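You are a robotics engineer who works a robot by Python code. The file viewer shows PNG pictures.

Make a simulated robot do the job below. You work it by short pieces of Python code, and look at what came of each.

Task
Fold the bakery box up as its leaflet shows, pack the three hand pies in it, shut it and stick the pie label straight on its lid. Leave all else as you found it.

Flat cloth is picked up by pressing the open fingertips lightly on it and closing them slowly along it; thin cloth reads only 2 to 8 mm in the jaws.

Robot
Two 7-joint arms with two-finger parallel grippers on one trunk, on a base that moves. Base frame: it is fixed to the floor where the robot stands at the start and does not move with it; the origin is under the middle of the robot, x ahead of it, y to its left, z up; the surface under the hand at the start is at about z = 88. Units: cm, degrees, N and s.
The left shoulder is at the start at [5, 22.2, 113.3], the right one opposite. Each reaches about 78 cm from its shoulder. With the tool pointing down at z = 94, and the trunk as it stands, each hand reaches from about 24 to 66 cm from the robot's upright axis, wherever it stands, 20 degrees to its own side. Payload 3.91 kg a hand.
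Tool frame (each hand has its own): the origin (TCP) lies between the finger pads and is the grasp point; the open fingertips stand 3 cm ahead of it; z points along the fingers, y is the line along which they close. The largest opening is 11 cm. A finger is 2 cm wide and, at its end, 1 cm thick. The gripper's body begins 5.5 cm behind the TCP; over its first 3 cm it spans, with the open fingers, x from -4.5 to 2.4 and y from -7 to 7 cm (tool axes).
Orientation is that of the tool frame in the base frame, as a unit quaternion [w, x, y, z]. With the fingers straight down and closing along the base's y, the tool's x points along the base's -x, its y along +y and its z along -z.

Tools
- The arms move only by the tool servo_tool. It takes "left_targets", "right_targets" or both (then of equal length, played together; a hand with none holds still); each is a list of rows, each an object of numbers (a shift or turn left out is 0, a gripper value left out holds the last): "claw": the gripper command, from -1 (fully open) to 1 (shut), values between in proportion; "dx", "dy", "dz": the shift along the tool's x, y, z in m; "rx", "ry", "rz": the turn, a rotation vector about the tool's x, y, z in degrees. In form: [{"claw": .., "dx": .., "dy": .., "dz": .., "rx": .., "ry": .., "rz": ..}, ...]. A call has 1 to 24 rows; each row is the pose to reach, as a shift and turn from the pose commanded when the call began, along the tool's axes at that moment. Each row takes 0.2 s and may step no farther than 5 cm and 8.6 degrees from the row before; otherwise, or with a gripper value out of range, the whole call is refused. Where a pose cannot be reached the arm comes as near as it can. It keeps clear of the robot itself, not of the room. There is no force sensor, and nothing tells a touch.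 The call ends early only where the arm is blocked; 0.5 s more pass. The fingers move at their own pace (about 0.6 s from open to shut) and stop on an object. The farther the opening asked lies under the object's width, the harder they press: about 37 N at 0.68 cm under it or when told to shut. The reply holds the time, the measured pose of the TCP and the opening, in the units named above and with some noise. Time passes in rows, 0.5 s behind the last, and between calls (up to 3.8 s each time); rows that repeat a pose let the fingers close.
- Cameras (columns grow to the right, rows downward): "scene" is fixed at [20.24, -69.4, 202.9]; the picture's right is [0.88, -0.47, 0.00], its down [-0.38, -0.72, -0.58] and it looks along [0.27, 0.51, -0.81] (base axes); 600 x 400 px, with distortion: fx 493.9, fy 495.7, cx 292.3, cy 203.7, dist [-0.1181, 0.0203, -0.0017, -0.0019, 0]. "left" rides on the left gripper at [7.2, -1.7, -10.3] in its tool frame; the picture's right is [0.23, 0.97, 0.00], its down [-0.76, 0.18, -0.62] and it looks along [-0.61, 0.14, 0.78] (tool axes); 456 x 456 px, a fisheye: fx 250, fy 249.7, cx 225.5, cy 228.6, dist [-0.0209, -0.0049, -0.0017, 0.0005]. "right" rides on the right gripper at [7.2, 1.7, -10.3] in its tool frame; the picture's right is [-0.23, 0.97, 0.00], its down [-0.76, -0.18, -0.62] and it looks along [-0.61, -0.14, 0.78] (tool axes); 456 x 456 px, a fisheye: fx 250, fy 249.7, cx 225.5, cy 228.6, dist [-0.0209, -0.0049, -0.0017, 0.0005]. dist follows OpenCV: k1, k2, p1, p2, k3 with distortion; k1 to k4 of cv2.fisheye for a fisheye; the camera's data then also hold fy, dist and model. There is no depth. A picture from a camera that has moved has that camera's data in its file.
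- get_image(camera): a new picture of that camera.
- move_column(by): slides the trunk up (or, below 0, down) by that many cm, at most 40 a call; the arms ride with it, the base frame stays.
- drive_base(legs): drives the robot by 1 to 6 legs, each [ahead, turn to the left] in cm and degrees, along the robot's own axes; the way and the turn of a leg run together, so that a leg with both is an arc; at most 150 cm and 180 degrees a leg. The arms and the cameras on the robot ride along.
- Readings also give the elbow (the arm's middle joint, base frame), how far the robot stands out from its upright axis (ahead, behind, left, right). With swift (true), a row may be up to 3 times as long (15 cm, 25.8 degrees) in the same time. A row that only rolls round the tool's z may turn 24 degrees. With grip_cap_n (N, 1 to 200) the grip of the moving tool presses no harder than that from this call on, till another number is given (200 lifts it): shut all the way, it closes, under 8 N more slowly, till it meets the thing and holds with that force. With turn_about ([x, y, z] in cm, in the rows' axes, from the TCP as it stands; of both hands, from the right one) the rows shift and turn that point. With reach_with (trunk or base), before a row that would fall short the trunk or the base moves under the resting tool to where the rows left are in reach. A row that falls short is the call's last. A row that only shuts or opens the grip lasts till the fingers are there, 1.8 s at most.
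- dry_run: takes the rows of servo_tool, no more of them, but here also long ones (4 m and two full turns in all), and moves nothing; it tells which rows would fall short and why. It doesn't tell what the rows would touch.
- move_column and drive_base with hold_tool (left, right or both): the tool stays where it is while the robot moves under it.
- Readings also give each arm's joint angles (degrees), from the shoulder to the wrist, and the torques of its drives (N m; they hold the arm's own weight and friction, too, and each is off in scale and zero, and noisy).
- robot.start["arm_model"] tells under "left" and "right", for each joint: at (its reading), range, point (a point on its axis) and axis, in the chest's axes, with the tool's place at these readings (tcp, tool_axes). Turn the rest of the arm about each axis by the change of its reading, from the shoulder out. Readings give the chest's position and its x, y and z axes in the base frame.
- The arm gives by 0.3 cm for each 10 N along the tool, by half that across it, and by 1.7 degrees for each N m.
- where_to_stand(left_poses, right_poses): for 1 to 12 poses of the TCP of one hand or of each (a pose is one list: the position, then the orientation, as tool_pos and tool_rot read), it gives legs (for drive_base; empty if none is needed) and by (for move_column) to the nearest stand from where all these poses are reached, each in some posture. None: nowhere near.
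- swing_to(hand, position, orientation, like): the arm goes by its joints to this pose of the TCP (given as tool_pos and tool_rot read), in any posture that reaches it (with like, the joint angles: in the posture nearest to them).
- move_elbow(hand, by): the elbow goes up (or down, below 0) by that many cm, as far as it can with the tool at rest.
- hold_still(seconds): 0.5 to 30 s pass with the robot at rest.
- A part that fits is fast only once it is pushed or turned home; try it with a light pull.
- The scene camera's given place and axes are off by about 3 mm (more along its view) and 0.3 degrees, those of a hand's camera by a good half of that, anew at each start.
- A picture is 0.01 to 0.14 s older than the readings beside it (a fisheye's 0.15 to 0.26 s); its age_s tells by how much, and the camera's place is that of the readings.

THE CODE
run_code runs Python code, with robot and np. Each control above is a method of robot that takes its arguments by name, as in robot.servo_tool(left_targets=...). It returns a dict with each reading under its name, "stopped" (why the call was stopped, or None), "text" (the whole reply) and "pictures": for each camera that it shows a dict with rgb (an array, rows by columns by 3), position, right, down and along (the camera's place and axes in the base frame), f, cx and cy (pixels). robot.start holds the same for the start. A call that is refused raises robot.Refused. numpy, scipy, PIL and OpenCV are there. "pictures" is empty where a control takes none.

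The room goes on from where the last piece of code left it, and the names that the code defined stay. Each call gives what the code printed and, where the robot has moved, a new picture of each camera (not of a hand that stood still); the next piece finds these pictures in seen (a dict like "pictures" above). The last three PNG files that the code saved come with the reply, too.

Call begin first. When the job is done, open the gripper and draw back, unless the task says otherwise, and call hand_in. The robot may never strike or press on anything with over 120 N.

Request:
begin()

```text
The code runs in /workdir/runs/start0.
time_s: 0.0
left_tool_pos: [37.93, 13.74, 116.1]
left_tool_rot: [0.001, 0.0, 1.0, 0.001]
left_gripper_width: 11.01
left_joint angles: [108.8, 35.3, -71.0, 101.0, -67.3, 115.2, -106.5]
left_joint torques: [10.19, -0.59, 4.43, -1.7, 0.04, 0.1, 0.02]
left_elbow: [28.72, 38.01, 122.09]
right_tool_pos: [36.06, -17.93, 106.47]
right_tool_rot: [-0.001, 0.001, 1.0, 0.0]
right_gripper_width: 10.98
right_joint angles: [86.5, 45.6, -60.2, 117.6, -78.8, 115.2, -106.0]
right_joint torques: [10.13, 0.34, 4.79, -0.45, 0.02, -0.08, 0.02]
right_elbow: [26.99, -42.26, 112.9]
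trunk travel left (down, up): [-37.5, 10.7]
robot x, y, heading: [0.15, -0.21, 0.2]
stands out: [42.4, 29.3, 44.7, 49.2]
chest position: [0.06, -0.14, 113.26]
chest axes: [[1.0, 0.0, 0.0], [0.0, 1.0, 0.0], [0.0, 0.0, 1.0]]
at 0 s; pictures: scene, right, left
```

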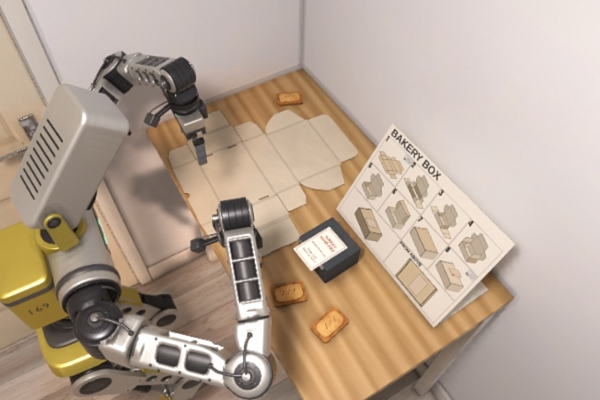

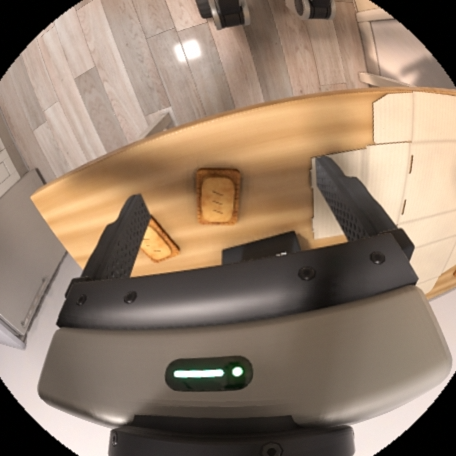

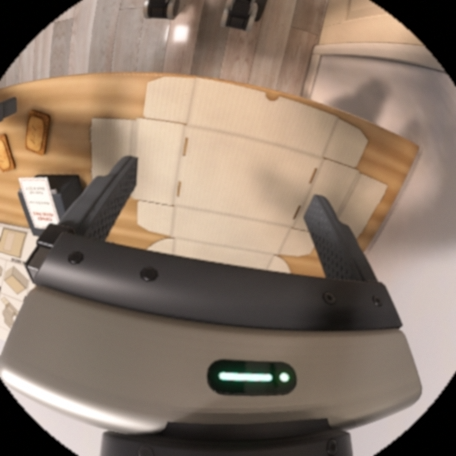

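```python
from PIL import Image
import cv2, os
print(robot.start.keys())
P=robot.start['pictures']
for k,v in P.items():
    print(k,{a:(b if a!='rgb' else b.shape) for a,b in v.items()})
im=Image.fromarray(P['scene']['rgb'])
im.crop((320,110,530,340)).resize((1260,1380),Image.LANCZOS).save('a.png')
im.crop((130,60,380,300)).resize((1250,1200),Image.LANCZOS).save('b.png')
print(robot.start['arm_model'])
print([m for m in dir(robot) if not m.startswith('_')])
```

```text
dict_keys(['stopped', 'text', 'time_s', 'left_tool_pos', 'left_tool_rot', 'left_gripper_width', 'left_joint angles', 'left_joint torques', 'left_elbow', 'right_tool_pos', 'right_tool_rot', 'right_gripper_width', 'right_joint angles', 'right_joint torques', 'right_elbow', 'trunk travel left (down, up)', 'robot x, y, heading', 'stands out', 'chest position', 'chest axes', 'pictures', 'arm_model'])
scene {'position': array([ 20.24, -69.4 , 202.9 ]), 'right': array([ 0.8824, -0.4705,  0.    ]), 'down': array([-0.3823, -0.7169, -0.583 ]), 'along': array([ 0.2743,  0.5145, -0.8124]), 'f': 493.9, 'cx': 292.3, 'cy': 203.7, 'fy': 495.7, 'dist': array([-0.1181,  0.0203, -0.0017, -0.0019,  0.    ]), 'model': 'radial', 'age_s': 0.114, 'rgb': (400, 600, 3)}
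right {'position': array([ 28.94, -16.36, 116.86]), 'right': array([2.274e-01, 9.738e-01, 8.000e-04]), 'down': array([ 0.7621, -0.1785,  0.6223]), 'along': array([ 0.6062, -0.1408, -0.7828]), 'f': 250.0, 'cx': 225.5, 'cy': 228.6, 'fy': 249.7, 'dist': array([-0.0209, -0.0049, -0.0017,  0.0005]), 'model': 'fisheye', 'age_s': 0.183, 'rgb': (456, 456, 3)}
left {'position': array([ 30.74,  12.08, 126.34]), 'right': array([-0.2301,  0.9732, -0.0011]), 'down': array([0.7601, 0.1805, 0.6243]), 'along': array([ 0.6078,  0.1428, -0.7812]), 'f': 250.0, 'cx': 225.5, 'cy': 228.6, 'fy': 249.7, 'dist': array([-0.0209, -0.0049, -0.0017,  0.0005]), 'model': 'fisheye', 'age_s': 0.184, 'rgb': (456, 456, 3)}
{'left': {'at': [108.75, 35.28, -70.96, 100.96, -67.34, 115.16, -106.53], 'range': [[-66.0, 170.0], [-23.0, 147.0], [-147.0, 147.0], [2.0, 144.0], [-164.0, 164.0], [-115.0, 115.0], [-172.0, 172.0]], 'point': [[5.0, 15.78, 0.0], [5.0, 22.22, 0.0], [11.9, 27.38, 2.34], [28.83, 37.87, 8.78], [32.88, 30.72, 13.4], [37.93, 13.73, 21.74], [37.93, 13.73, 16.24]], 'axis': [[0.0, -1.0, 0.0], [-0.3215, 0.0, 0.9469], [-0.773, -0.5776, -0.2624], [0.4823, -0.2663, -0.8346], [-0.2577, 0.8674, -0.4257], [0.9584, 0.2854, 0.0011], [-0.0012, 0.0002, 1.0]], 'slides': [False, False, False, False, False, False, False], 'tcp': [37.95, 13.73, 2.74], 'tool_axes': [[-1.0, -0.0008, -0.0012], [-0.0008, 1.0, -0.0002], [0.0012, -0.0002, -1.0]]}, 'right': {'at': [86.51, 45.56, -60.23, 117.65, -78.84, 115.16, -106.04], 'range': [[-66.0, 170.0], [-23.0, 147.0], [-147.0, 147.0], [2.0, 144.0], [-164.0, 164.0], [-115.0, 115.0], [-172.0, 172.0]], 'point': [[5.0, -15.78, 0.0], [5.0, -22.22, 0.0], [11.24, -28.6, -0.38], [27.09, -42.26, -0.35], [31.24, -34.94, 3.92], [36.15, -17.91, 12.25], [36.15, -17.91, 6.75]], 'axis': [[0.0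, -1.0, 0.0], [-0.0609, 0.0, -0.9981], [0.6988, -0.714, -0.0426], [-0.301, -0.3476, 0.888], [0.2505, 0.8697, 0.4254], [-0.961, 0.2766, 0.0005], [-0.0004, 0.0003, -1.0]], 'slides': [False, False, False, False, False, False, False], 'tcp': [36.14, -17.91, -6.75], 'tool_axes': [[-1.0, 0.0003, 0.0004], [0.0003, 1.0, 0.0003], [-0.0004, 0.0003, -1.0]]}}
['Refused', 'start']
at 0 s; pictures: a.png, b.png
```

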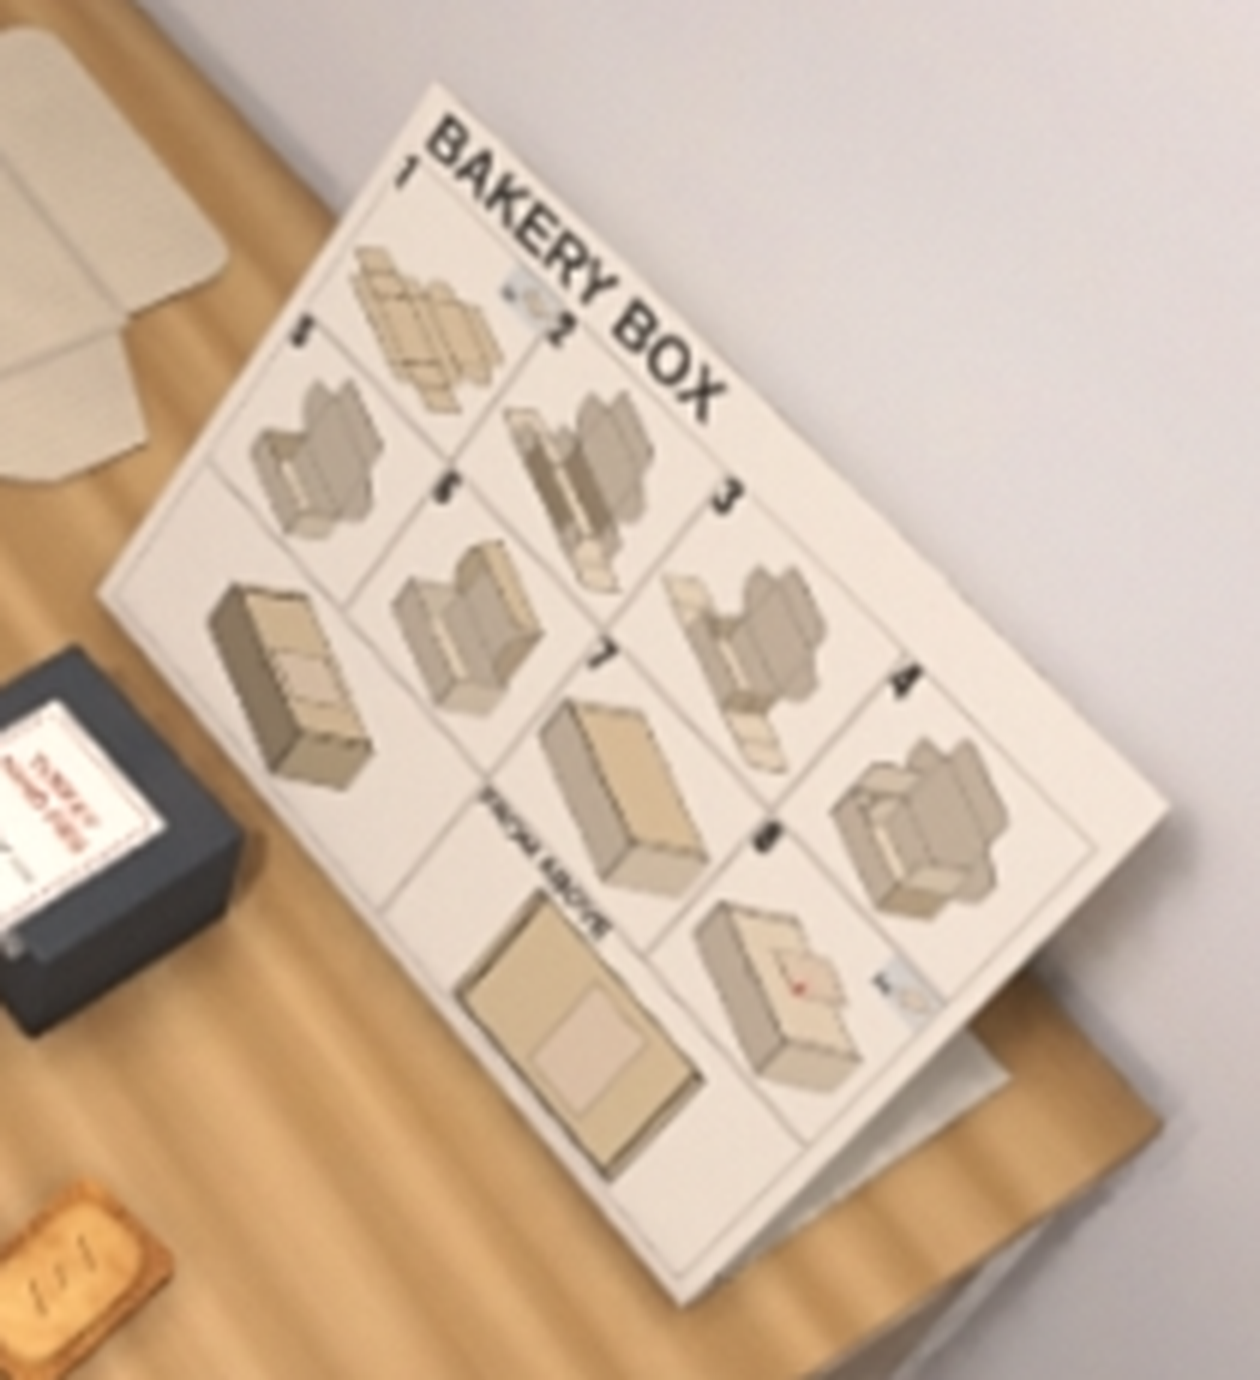

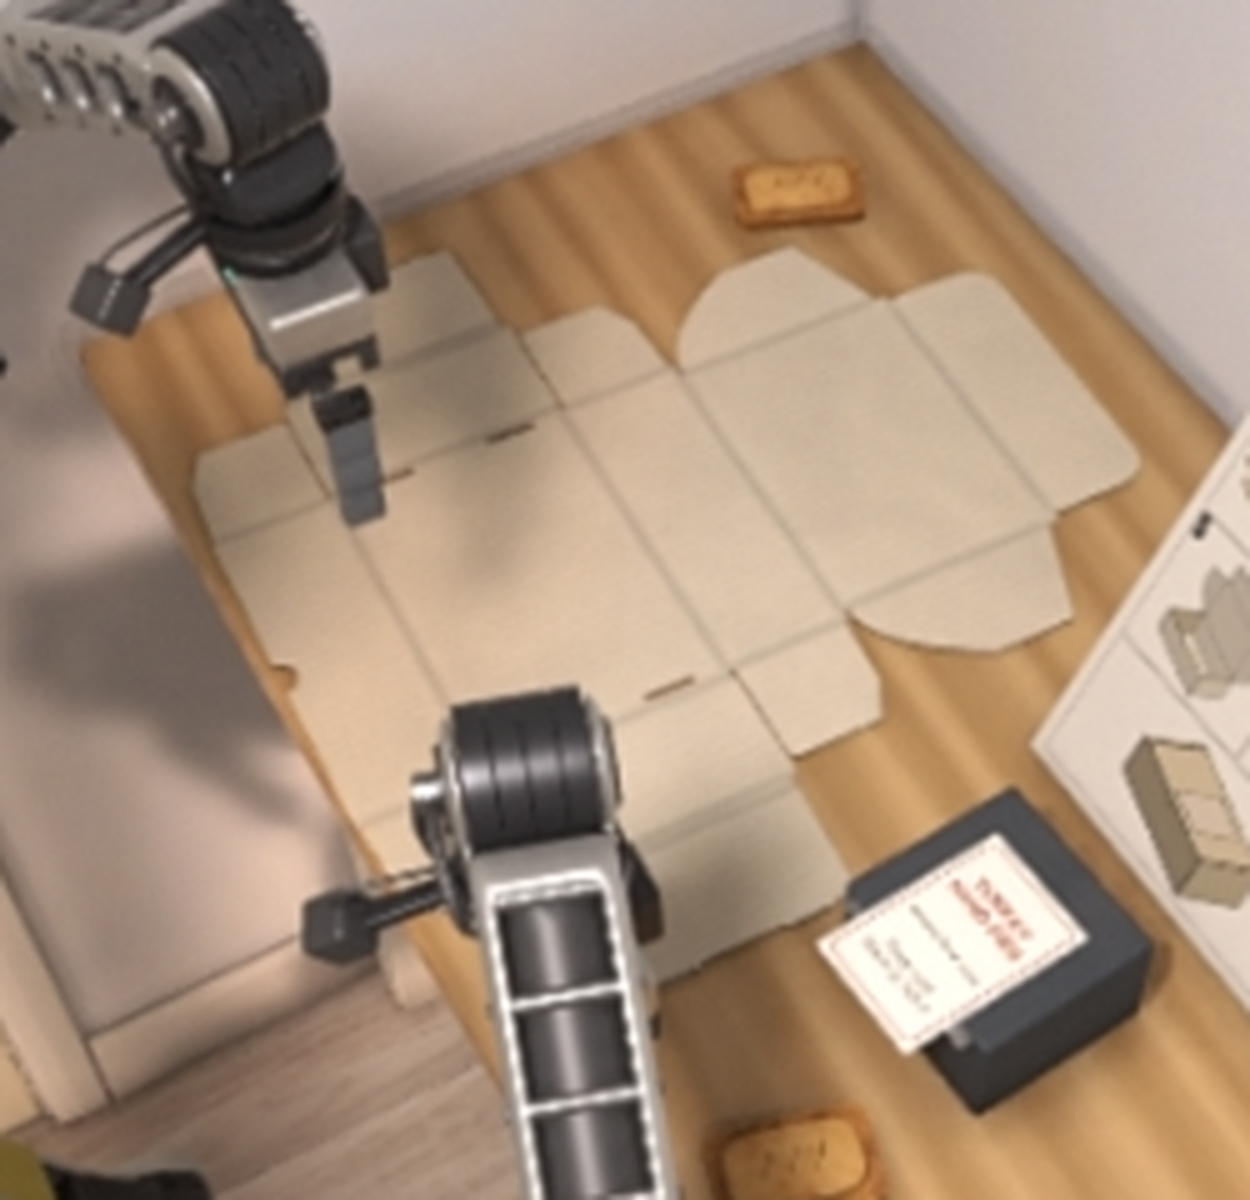

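```python
helper = r'''
import numpy as np, cv2
from PIL import Image, ImageDraw
from scipy.spatial.transform import Rotation as Rot, Slerp
def q2R(q): return Rot.from_quat([q[1],q[2],q[3],q[0]]).as_matrix()
def R2q(R):
    q=Rot.from_matrix(R).as_quat(); return [float(q[3]),float(q[0]),float(q[1]),float(q[2])]
def camR(c):
    M=np.array([c['right'],c['down'],c['along']],float)
    u,s,vt=np.linalg.svd(M); return u@vt
def proj(c,P):
    P=np.atleast_2d(np.array(P,float)); X=(P-c['position'])@camR(c).T
    d=c['dist']
    if c['model']=='fisheye':
        r=np.hypot(X[:,0],X[:,1])+1e-12; th=np.arctan2(r,X[:,2])
        td=th*(1+d[0]*th**2+d[1]*th**4+d[2]*th**6+d[3]*th**8)
        x=X[:,0]/r*td; y=X[:,1]/r*td
    else:
        a=X[:,0]/X[:,2]; b=X[:,1]/X[:,2]; r2=a*a+b*b
        k=1+d[0]*r2+d[1]*r2**2+d[4]*r2**3
        x=a*k+2*d[2]*a*b+d[3]*(r2+2*a*a); y=b*k+d[2]*(r2+2*b*b)+2*d[3]*a*b
    return np.stack([x*c['f']+c['cx'],y*c['fy']+c['cy']],1)
def ray(c,uv):
    uv=np.atleast_2d(np.array(uv,float)); d=c['dist']
    x=(uv[:,0]-c['cx'])/c['f']; y=(uv[:,1]-c['cy'])/c['fy']
    if c['model']=='fisheye':
        td=np.hypot(x,y)+1e-12; th=td.copy()
        for i in range(30): th=td/(1+d[0]*th**2+d[1]*th**4+d[2]*th**6+d[3]*th**8)
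        X=np.stack([x/td*np.sin(th),y/td*np.sin(th),np.cos(th)],1)
    else:
        a=x.copy();b=y.copy()
        for i in range(30):
            r2=a*a+b*b;k=1+d[0]*r2+d[1]*r2**2+d[4]*r2**3
            a,b=(x-2*d[2]*a*b-d[3]*(r2+2*a*a))/k,(y-d[2]*(r2+2*b*b)-2*d[3]*a*b)/k
        X=np.stack([a,b,np.ones_like(a)],1); X/=np.linalg.norm(X,axis=1)[:,None]
    return X@camR(c)
def onz(c,uv,z):
    r=ray(c,uv); t=(z-c['position'][2])/r[:,2]; return c['position']+r*t[:,None]
def onplane(c,uv,p0,n):
    r=ray(c,uv); n=np.array(n,float); t=((np.array(p0)-c['position'])@n)/(r@n); return c['position']+r*t[:,None]
def tri(obs):
    A=np.zeros((3,3));b=np.zeros(3)
    for c,uv in obs:
        r=ray(c,uv)[0]; M=np.eye(3)-np.outer(r,r); A+=M; b+=M@c['position']
    p=np.linalg.solve(A,b)
    return p,[float(np.linalg.norm(proj(c,p)[0]-uv)) for c,uv in obs]
def warp(c,O,U,V,w,h,s):
    i,j=np.meshgrid(np.arange(int(w*s)),np.arange(int(h*s)))
    Pt=np.array(O,float)+i.reshape(-1,1)/s*np.array(U,float)+j.reshape(-1,1)/s*np.array(V,float)
    uv=proj(c,Pt).astype(np.float32)
    return cv2.remap(c['rgb'],uv[:,0].reshape(i.shape),uv[:,1].reshape(i.shape),cv2.INTER_CUBIC)
def top(c,x0,x1,y0,y1,z,s=15,grid=5,name=None,gain=1.0):
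    # x up, y to the left
    im=warp(c,[x1,y1,z],[0,-1,0],[-1,0,0],y1-y0,x1-x0,s)
    if gain!=1: im=np.clip((im.astype(float)-im.mean())*gain+150,0,255).astype(np.uint8)
    im=Image.fromarray(im); d=ImageDraw.Draw(im,'RGBA')
    if grid:
        for x in np.arange(np.ceil(x0/grid)*grid,x1+.01,grid):
            d.line([(0,(x1-x)*s),(im.size[0],(x1-x)*s)],fill=(0,0,255,50)); d.text((2,(x1-x)*s),'%g'%x,fill=(0,0,255,255))
        for y in np.arange(np.ceil(y0/grid)*grid,y1+.01,grid):
            d.line([((y1-y)*s,0),((y1-y)*s,im.size[1])],fill=(0,0,255,50)); d.text(((y1-y)*s+2,2),'%g'%y,fill=(0,0,255,255))
    if name: im.save(name)
    return im
def zoom(c,box=None,s=3,name='z.png',pts=None,lines=None,ticks=20):
    im=Image.fromarray(c['rgb'])
    if box is None: box=(0,0,im.size[0],im.size[1])
    im=im.crop(box).resize((int((box[2]-box[0])*s),int((box[3]-box[1])*s)),Image.BICUBIC)
    d=ImageDraw.Draw(im,'RGBA')
    f=lambda uv:((uv[0]+.5-box[0])*s,(uv[1]+.5-box[1])*s)
    if ticks:
        for u in range((box[0]//ticks+1)*ticks,box[2],ticks):
            x=f((u,0))[0]; d.line([(x,0),(x,8)],fill=(0,0,255,255)); d.text((x+2,8),str(u),fill=(0,0,255,255))
        for v in range((box[1]//ticks+1)*ticks,box[3],ticks):
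            y=f((0,v))[1]; d.line([(0,y),(8,y)],fill=(0,0,255,255)); d.text((9,y-4),str(v),fill=(0,0,255,255))
    if pts is not None:
        for uv in proj(c,pts):
            x,y=f(uv); d.ellipse([x-3,y-3,x+3,y+3],outline=(255,0,0,255))
    if lines is not None:
        for L in lines:
            L=np.array(L,float); Q=np.concatenate([np.linspace(L[i],L[i+1],12) for i in range(len(L)-1)])
            d.line([f(uv) for uv in proj(c,Q)],fill=(255,0,0,130))
    if name: im.save(name)
    return im
'''
open('helper.py','w').write(helper); exec(helper)
S0=P['scene']
top(S0,20,95,-60,60,88,s=12,name='a.png')
top(P['left'],20,65,-20,55,88,s=18,name='b.png')
```

```text
at 0 s; pictures: a.png, b.png
```

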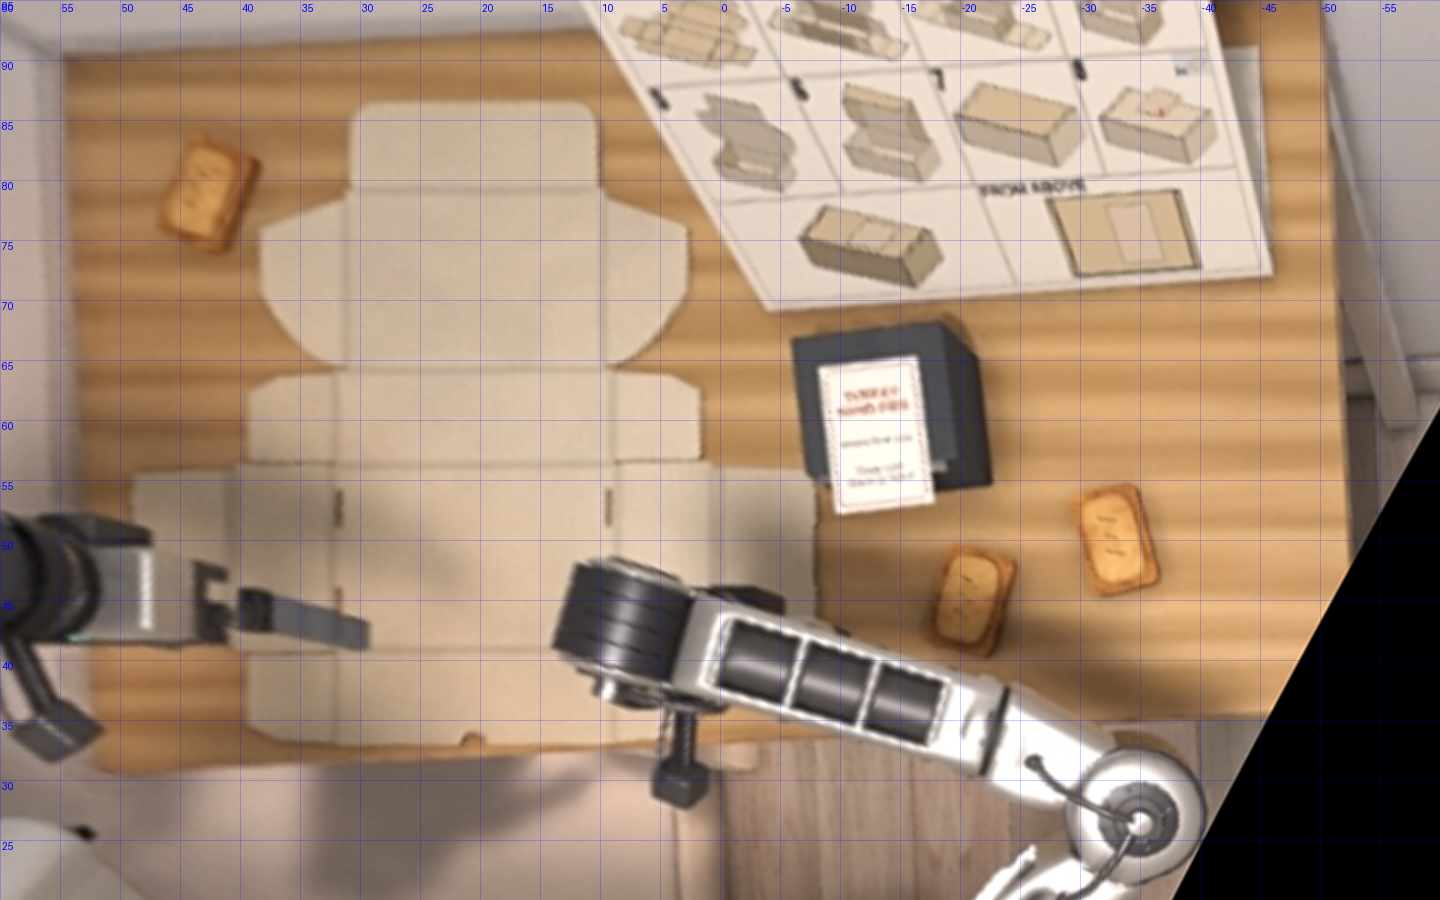

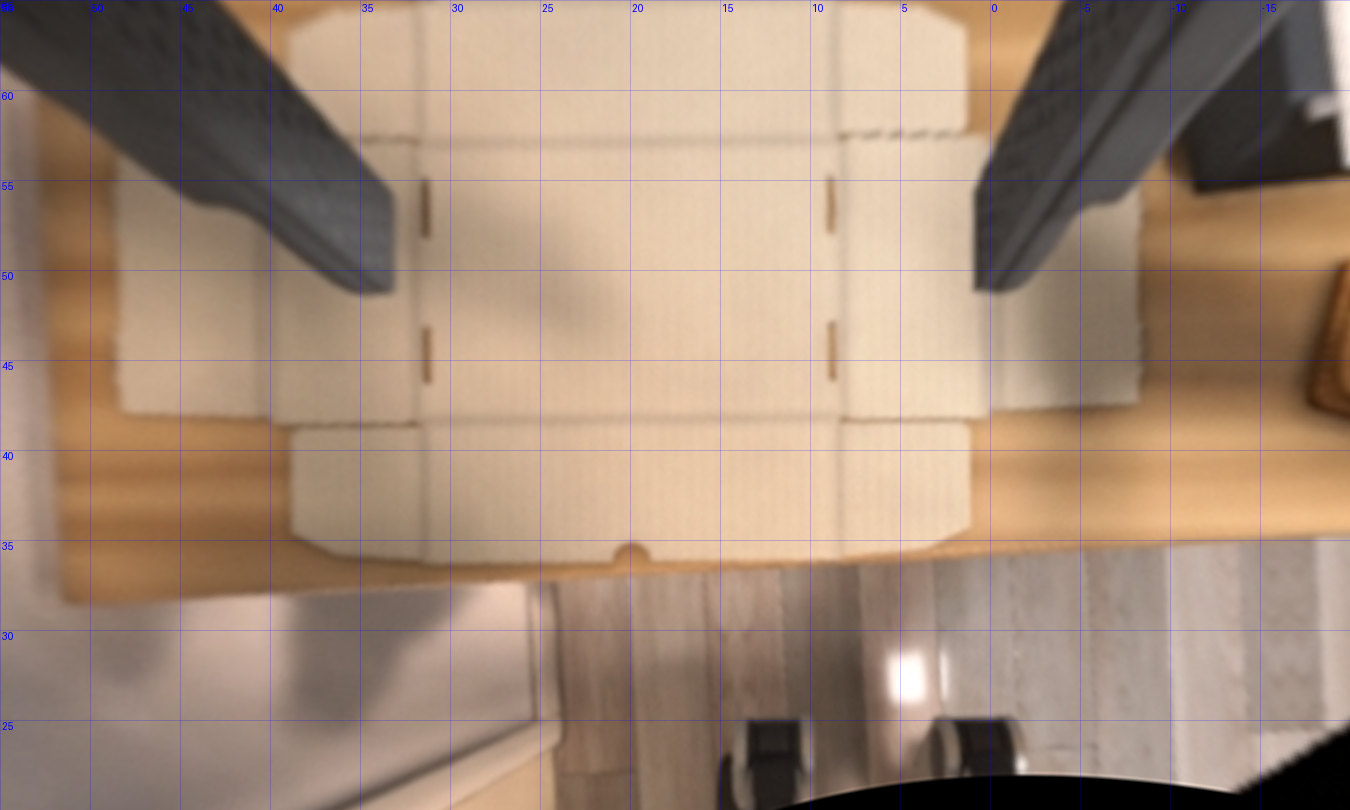

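```python
motion = r'''
RD=np.array([[-1,0,0],[0,1,0],[0,0,-1.]])
def rx(a): return Rot.from_euler('x',a,degrees=True).as_matrix()
def ry(a): return Rot.from_euler('y',a,degrees=True).as_matrix()
def rz(a): return Rot.from_euler('z',a,degrees=True).as_matrix()
def unit(v): v=np.array(v,float); return v/np.linalg.norm(v)
def frame(z,y):
    z=unit(z); y=np.array(y,float); y=unit(y-z*(y@z)); return np.stack([np.cross(y,z),y,z],1)
def claw(w): return float(np.clip(1-2*w/11.0,-1,1))
def meas(h,r=None):
    r=r or ST['last']; return np.array(r[h+'_tool_pos'],float),q2R(r[h+'_tool_rot'])
def sync(h=None):
    for k in ([h] if h else ['left','right']): CMD[k]=meas(k)
def ang(A,B): return float(np.degrees(np.linalg.norm(Rot.from_matrix(A.T@B).as_rotvec())))
def status():
    r=ST['last']
    for h in ['left','right']:
        p,R=meas(h); print(h,'p',p.round(2),'err',(p-CMD[h][0]).round(2),'ang %.1f'%ang(R,CMD[h][1]),'w',r[h+'_gripper_width'],'q',r[h+'_joint angles'],'elb',r[h+'_elbow'])
    print('t',r['time_s'],'chest',r['chest position'],'stopped',r['stopped'])
def relrow(p0,R0,p,R,c):
    d=R0.T@(np.array(p,float)-p0)/100; rv=np.degrees(Rot.from_matrix(R0.T@R).as_rotvec())
    row=dict(dx=float(d[0]),dy=float(d[1]),dz=float(d[2]),rx=float(rv[0]),ry=float(rv[1]),rz=float(rv[2]))
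    if c is not None: row['claw']=float(c)
    return row
def fill(h,wps):
    p,R=CMD[h]; g=GR[h]; out=[(p,R,g)]
    for w in wps:
        w=list(w)+[None]*(3-len(w))
        if w[0] is not None: p=np.array(w[0],float)
        if w[1] is not None: R=w[1]
        if w[2] is not None: g=w[2]
        out.append((p,R,g))
    return out
def plan(left,right,step,astep):
    W={h:fill(h,w) for h,w in (('left',left),('right',right)) if w is not None}
    n=max(len(w) for w in W.values())
    for h in W: W[h]+= [W[h][-1]]*(n-len(W[h]))
    rows={h:[] for h in W}
    for i in range(n-1):
        k=1
        for h in W:
            a,b=W[h][i],W[h][i+1]
            k=max(k,int(np.ceil(np.linalg.norm(b[0]-a[0])/step-1e-6)),int(np.ceil(ang(a[1],b[1])/astep-1e-6)))
        for h in W:
            a,b=W[h][i],W[h][i+1]; rv=Rot.from_matrix(a[1].T@b[1]).as_rotvec()
            for j in range(1,k+1):
                t=j/k; rows[h].append((a[0]+(b[0]-a[0])*t,a[1]@Rot.from_rotvec(rv*t).as_matrix(),a[2]+(b[2]-a[2])*t))
    return rows
def move(left=None,right=None,step=3.0,astep=7.0,quiet=False,**kw):
    # waypoints: (pos,R,opening cm); None keeps
    rows=plan(left,right,step,astep); n=len(next(iter(rows.values())))
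    i=0
    while i<n:
        m=min(24,n-i)
        while m>1 and any(max(ang(CMD[h][1],r[1]) for r in rows[h][i:i+m])>170 for h in rows): m-=1
        args={h+'_targets':[relrow(*CMD[h],p,R,claw(g)) for p,R,g in rows[h][i:i+m]] for h in rows}
        r=robot.servo_tool(**args,**kw); ST['last']=r
        for h in rows:
            CMD[h]=rows[h][i+m-1][:2]; GR[h]=rows[h][i+m-1][2]
        if r['stopped']:
            print('STOPPED',r['stopped']); print(r['text'][:700]); status()
            for h in rows: sync(h)
            raise RuntimeError('stopped')
        i+=m
    if not quiet: status()
    return r
def dry(left=None,right=None):
    args={}
    for h,w in (('left',left),('right',right)):
        if w is not None: args[h+'_targets']=[relrow(*CMD[h],p,R,None) for p,R,g in fill(h,w)[1:]]
    r=robot.dry_run(**args); print(r['text']); return r
def shot(cam):
    r=robot.get_image(camera=cam); return r['pictures'][cam]
def grip(h,w,**kw):
    r=robot.servo_tool(**{h+'_targets':[dict(claw=claw(w))]},**kw); ST['last']=r; GR[h]=w; print(h,'width',r[h+'_gripper_width']); return r
def swing(h,p,R,like=None):
    kw={} if like is None else dict(like=[float(a) for a in like])
    r=robot.swing_to(hand=h,position=[float(a) for a in p],orientation=R2q(R),**kw); ST['last']=r; CMD[h]=(np.array(p,float),R); status(); return r
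'''
open('motion.py','w').write(motion); exec(motion)
ST={'last':robot.start}; CMD={}; GR={'left':11.0,'right':11.0}; sync()
from scipy.optimize import least_squares
BL=onz(S0,[336.0,209],88.2)[0]; BR=onz(S0,[433.4,327.3],88.2)[0]
U=unit(BR-BL); n0=np.cross([0,0,1],U)
def f(x):
    V=np.cos(x[0])*n0+np.sin(x[0])*np.array([0,0,1])
    return (proj(S0,[BL+V*x[1],BR+V*x[1]])-np.array([[392,123.2],[514.5,243.7]])).ravel()
s=least_squares(f,[1,30]); print(BL,BR,np.degrees(s.x[0]),s.x[1],s.fun,n0)
V=np.cos(s.x[0])*n0+np.sin(s.x[0])*np.array([0,0,1]); LH=s.x[1]; LW=np.linalg.norm(BR-BL)
print(BL+V*LH,LW)
Image.fromarray(warp(S0,BL+V*LH,U,-V,LW,LH,30)).save('a.png')
R1=ry(-45)@RD
print(R1)
dry(right=[([48,-22,112],R1),([58,-20,108],R1)])
```

```text
[69.05066306 -4.2390559  88.2       ] [ 72.08533484 -46.13920116  88.2       ] 59.932940640054646 30.16885283572248 [ 0.12966327 -0.17964026 -0.08272397  0.18524904] [ 0.99738749  0.07223707 -0.        ]
[ 84.12617027  -3.14719294 114.30932016] 42.009896521923956
[[-0.70710678  0.          0.70710678]
 [ 0.          1.          0.        ]
 [-0.70710678  0.         -0.70710678]]
every row is in reach
at 0 s; pictures: scene, a.png
```

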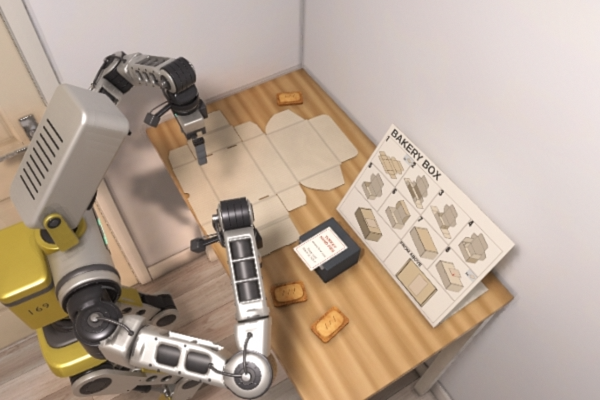

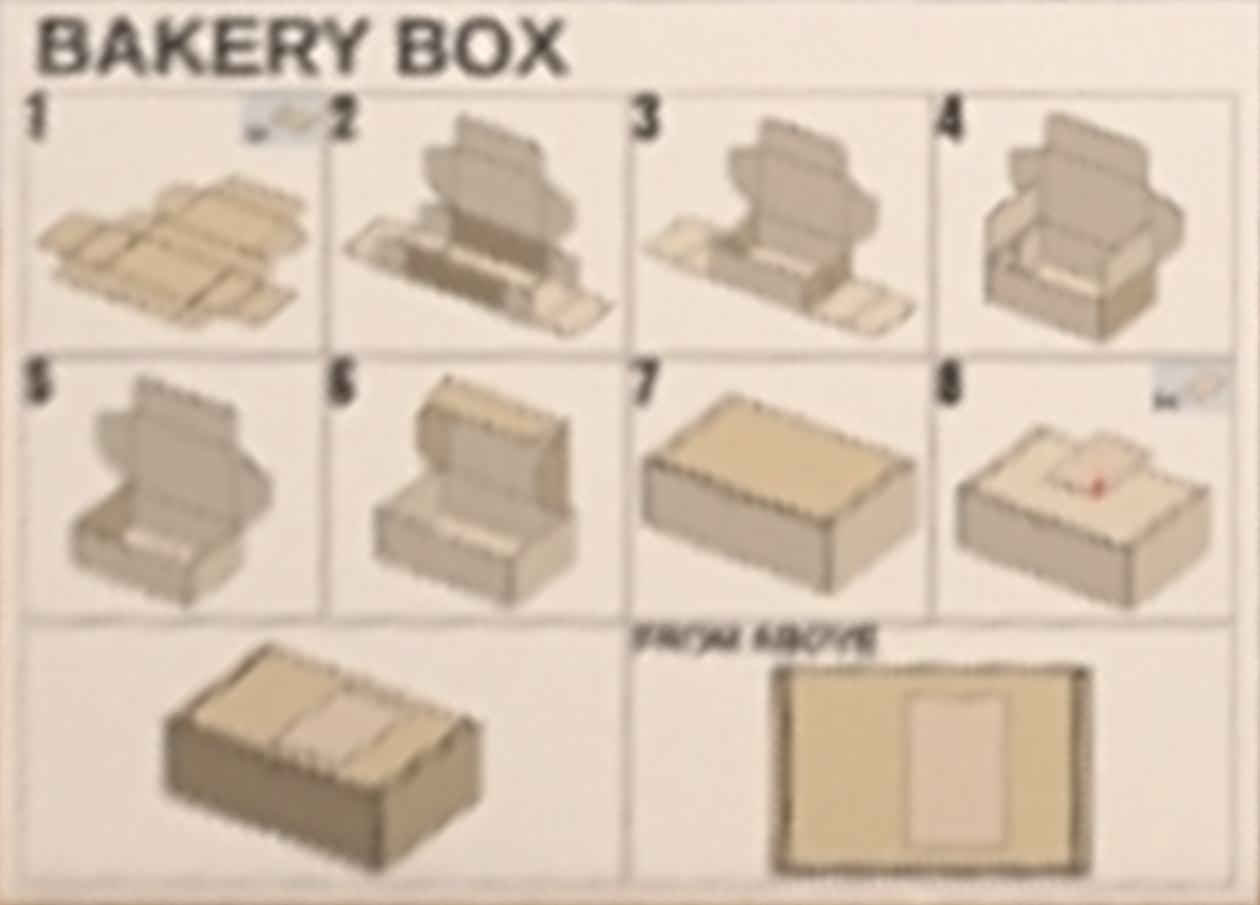

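```python
move(right=[([48,-22,112],R1),([64,-22,110],R1)])
c=shot('right')
Image.fromarray(warp(c,BL+V*LH,U,-V,LW,LH,30)).save('a.png')
```

```text
left p [ 37.92  13.73 116.1 ] err [-0.01 -0.01  0.  ] ang 0.0 w 11.01 q [108.4, 35.5, -71.1, 101.5, -67.6, 114.8, -106.5] elb [28.67, 37.77, 122.32]
right p [ 64.24 -21.81 110.32] err [0.24 0.19 0.32] ang 0.1 w 10.98 q [92.6, 38.7, -74.6, 81.9, -120.7, 73.6, -136.7] elb [29.51, -39.43, 115.25]
t 3.1 chest [0.12, 0.03, 113.66] stopped None
at 3 s; pictures: scene, right, a.png
```

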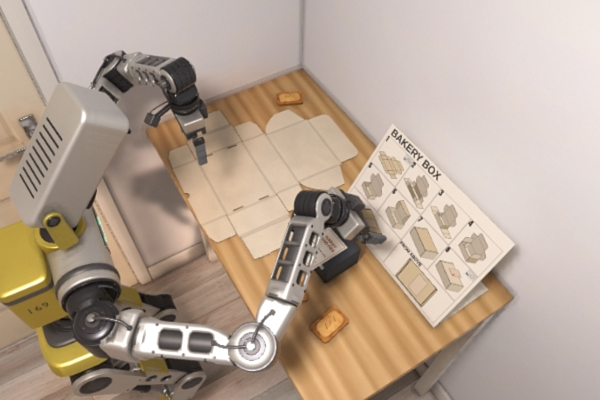

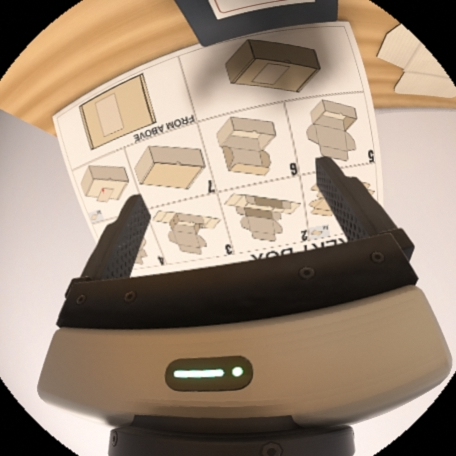

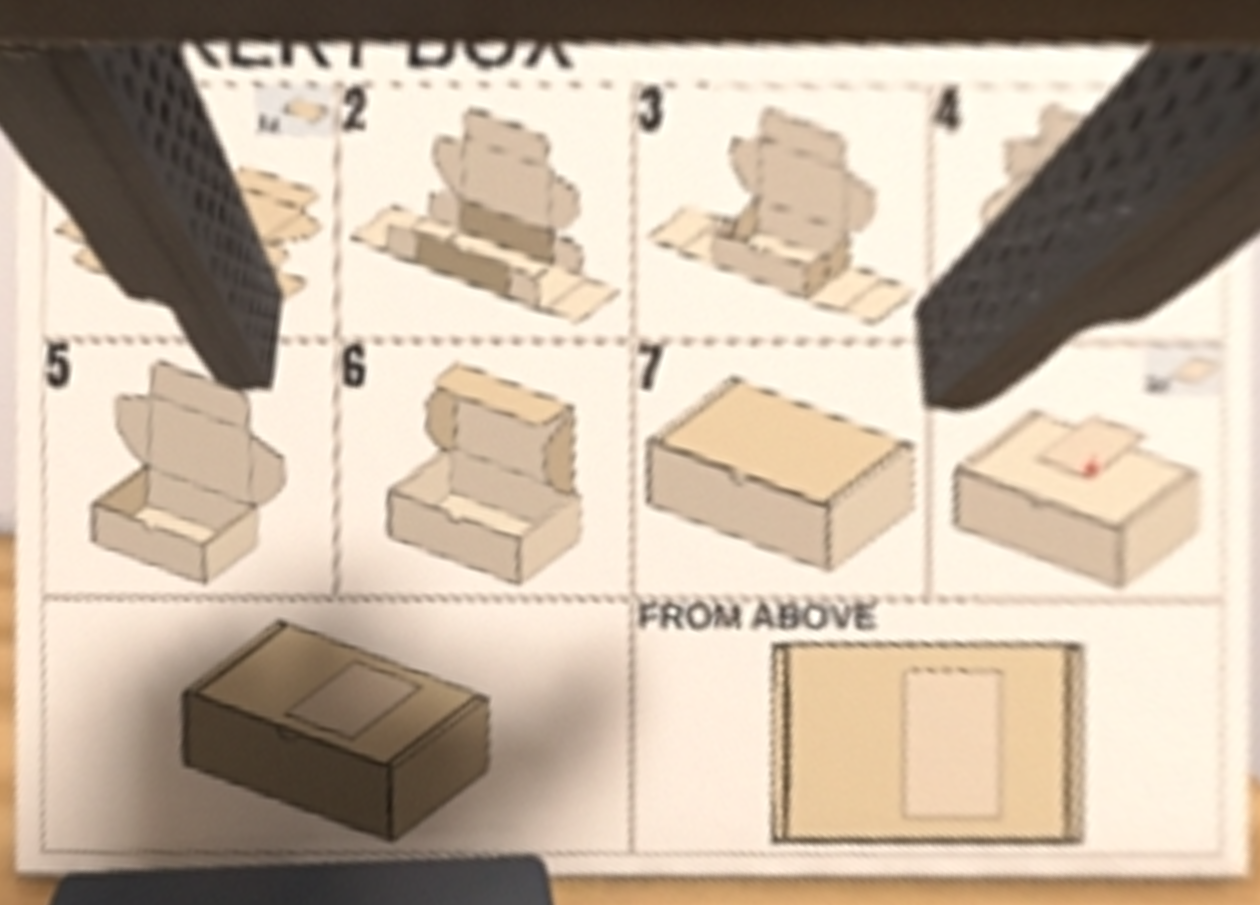

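```python
R2=ry(-55)@RD
move(right=[([73,-14,113],R2)])
c1=shot('right')
Image.fromarray(warp(c1,BL+V*(LH-2),U,-V,24,20,55)).save('a.png')
move(right=[([73,-32,113],R2)])
c2=shot('right')
Image.fromarray(warp(c2,BL+V*(LH-2)+U*18,U,-V,24,28,50)).save('b.png')
```

```text
left p [ 37.92  13.72 116.11] err [-0.01 -0.02  0.01] ang 0.0 w 11.01 q [108.4, 35.5, -71.1, 101.5, -67.6, 114.8, -106.5] elb [28.67, 37.77, 122.32]
right p [ 73.   -13.78 113.13] err [0.   0.22 0.13] ang 0.3 w 10.98 q [95.2, 16.6, -76.8, 53.6, -129.3, 60.9, -138.2] elb [33.96, -29.03, 116.79]
t 4.6 chest [0.13, 0.02, 113.66] stopped None
left p [ 37.93  13.75 116.1 ] err [0.   0.01 0.  ] ang 0.1 w 11.01 q [108.4, 35.5, -71.1, 101.5, -67.6, 114.8, -106.5] elb [28.72, 37.93, 122.19]
right p [ 72.95 -31.99 113.14] err [-0.05  0.01  0.14] ang 0.3 w 10.98 q [93.6, 35.3, -72.6, 52.6, -116.2, 54.2, -160.7] elb [30.3, -37.79, 115.88]
t 6.3 chest [0.14, 0.04, 113.66] stopped None
at 6 s; pictures: scene, right, a.png, b.png
```

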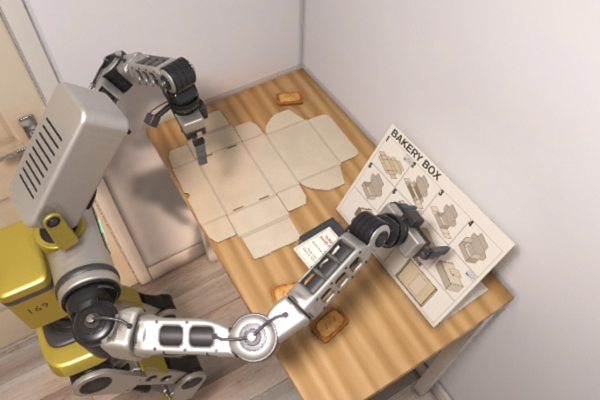

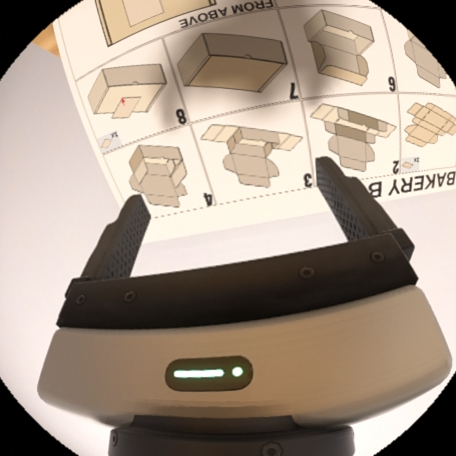

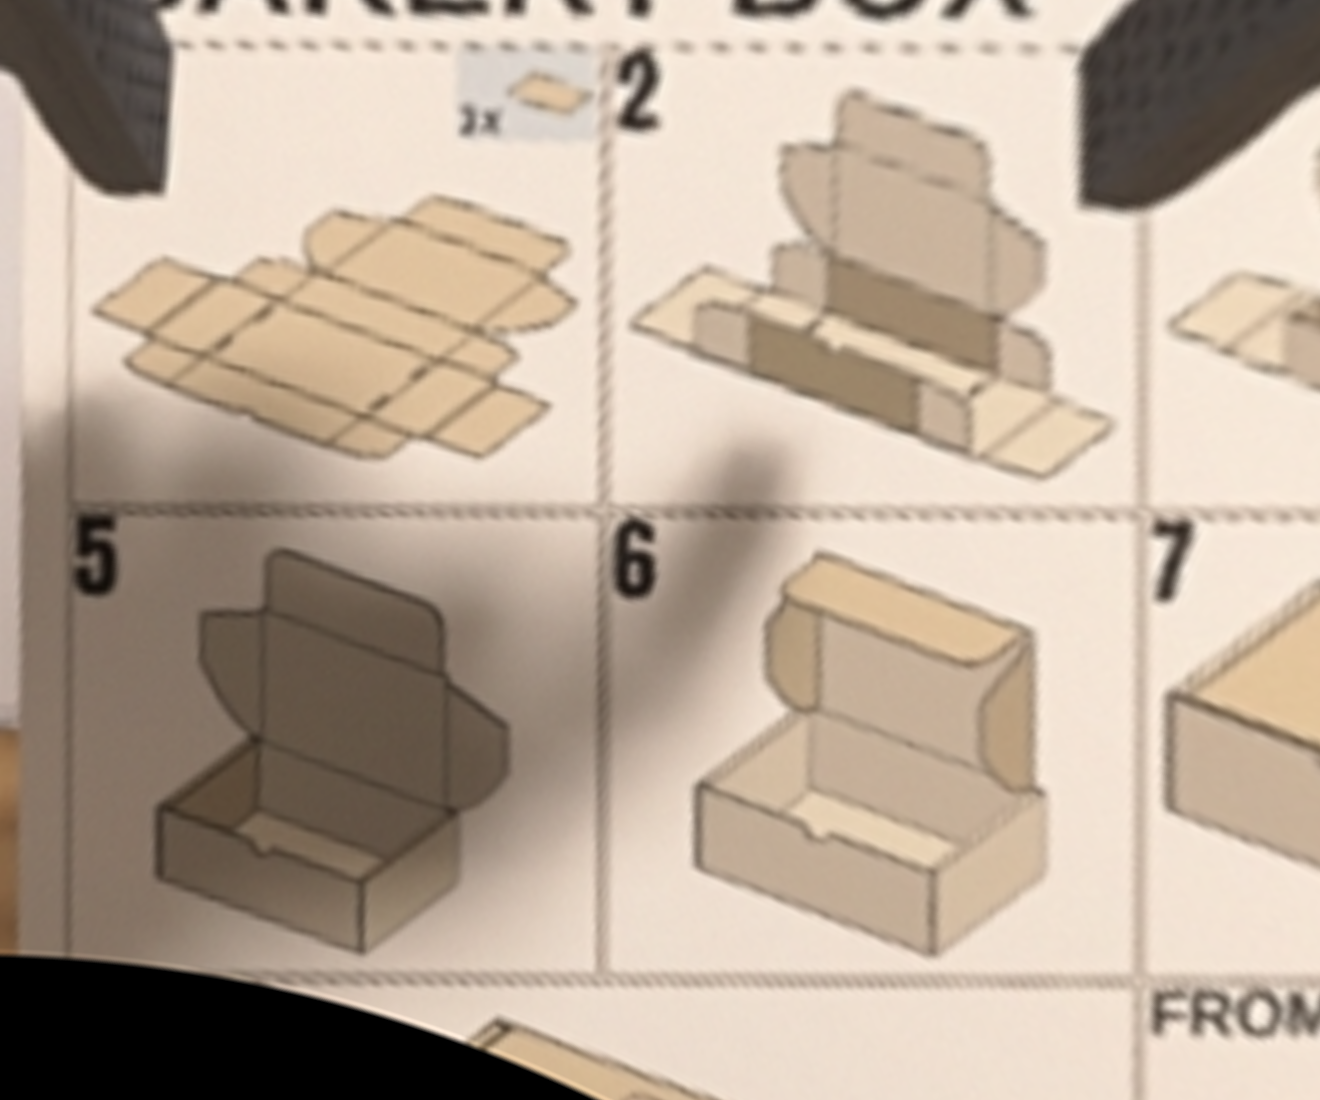

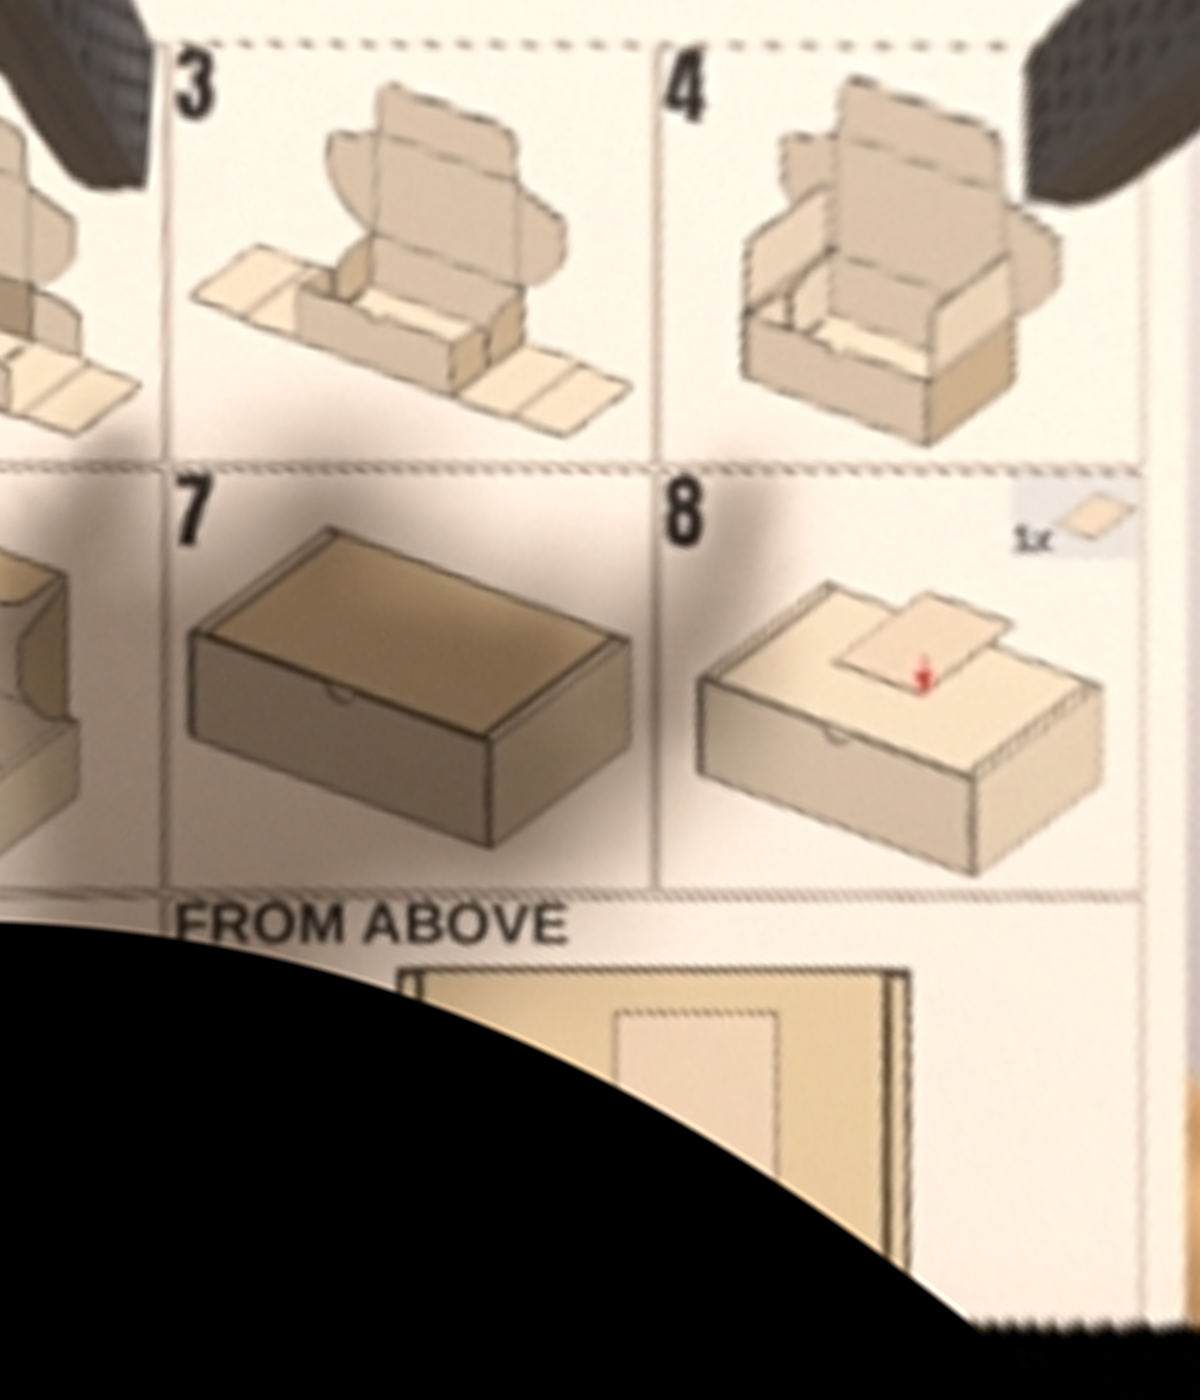

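```python
print('baseboard',onz(S0,[[150,283],[200,263],[132,290]],0))
move(right=[([55,-20,112],R1),([42,-8,108],rz(30)@ry(-20)@RD)],left=[([52,20,112],ry(-20)@RD)])
cr=shot('right'); cl=shot('left'); cs=shot('scene')
top(cl,28,90,-12,56,88,s=18,name='a.png')
top(cr,28,90,-12,56,88,s=18,name='b.png')
```

```text
baseboard [[10.19476208 50.36759888  0.        ]
 [34.62001404 49.34599333  0.        ]
 [ 1.61859401 50.81273948  0.        ]]
left p [ 52.04  19.86 111.84] err [ 0.04 -0.14 -0.16] ang 0.3 w 11.01 q [109.6, 41.8, -86.3, 91.1, -89.9, 93.3, -130.7] elb [27.04, 40.8, 120.85]
right p [ 42.15  -8.08 108.22] err [ 0.15 -0.08  0.22] ang 0.3 w 10.98 q [96.5, 35.2, -71.6, 113.1, -91.5, 94.9, -132.1] elb [29.97, -37.78, 116.63]
t 9.7 chest [0.05, -0.11, 113.22] stopped None
at 10 s; pictures: scene, right, left, a.png, b.png
```

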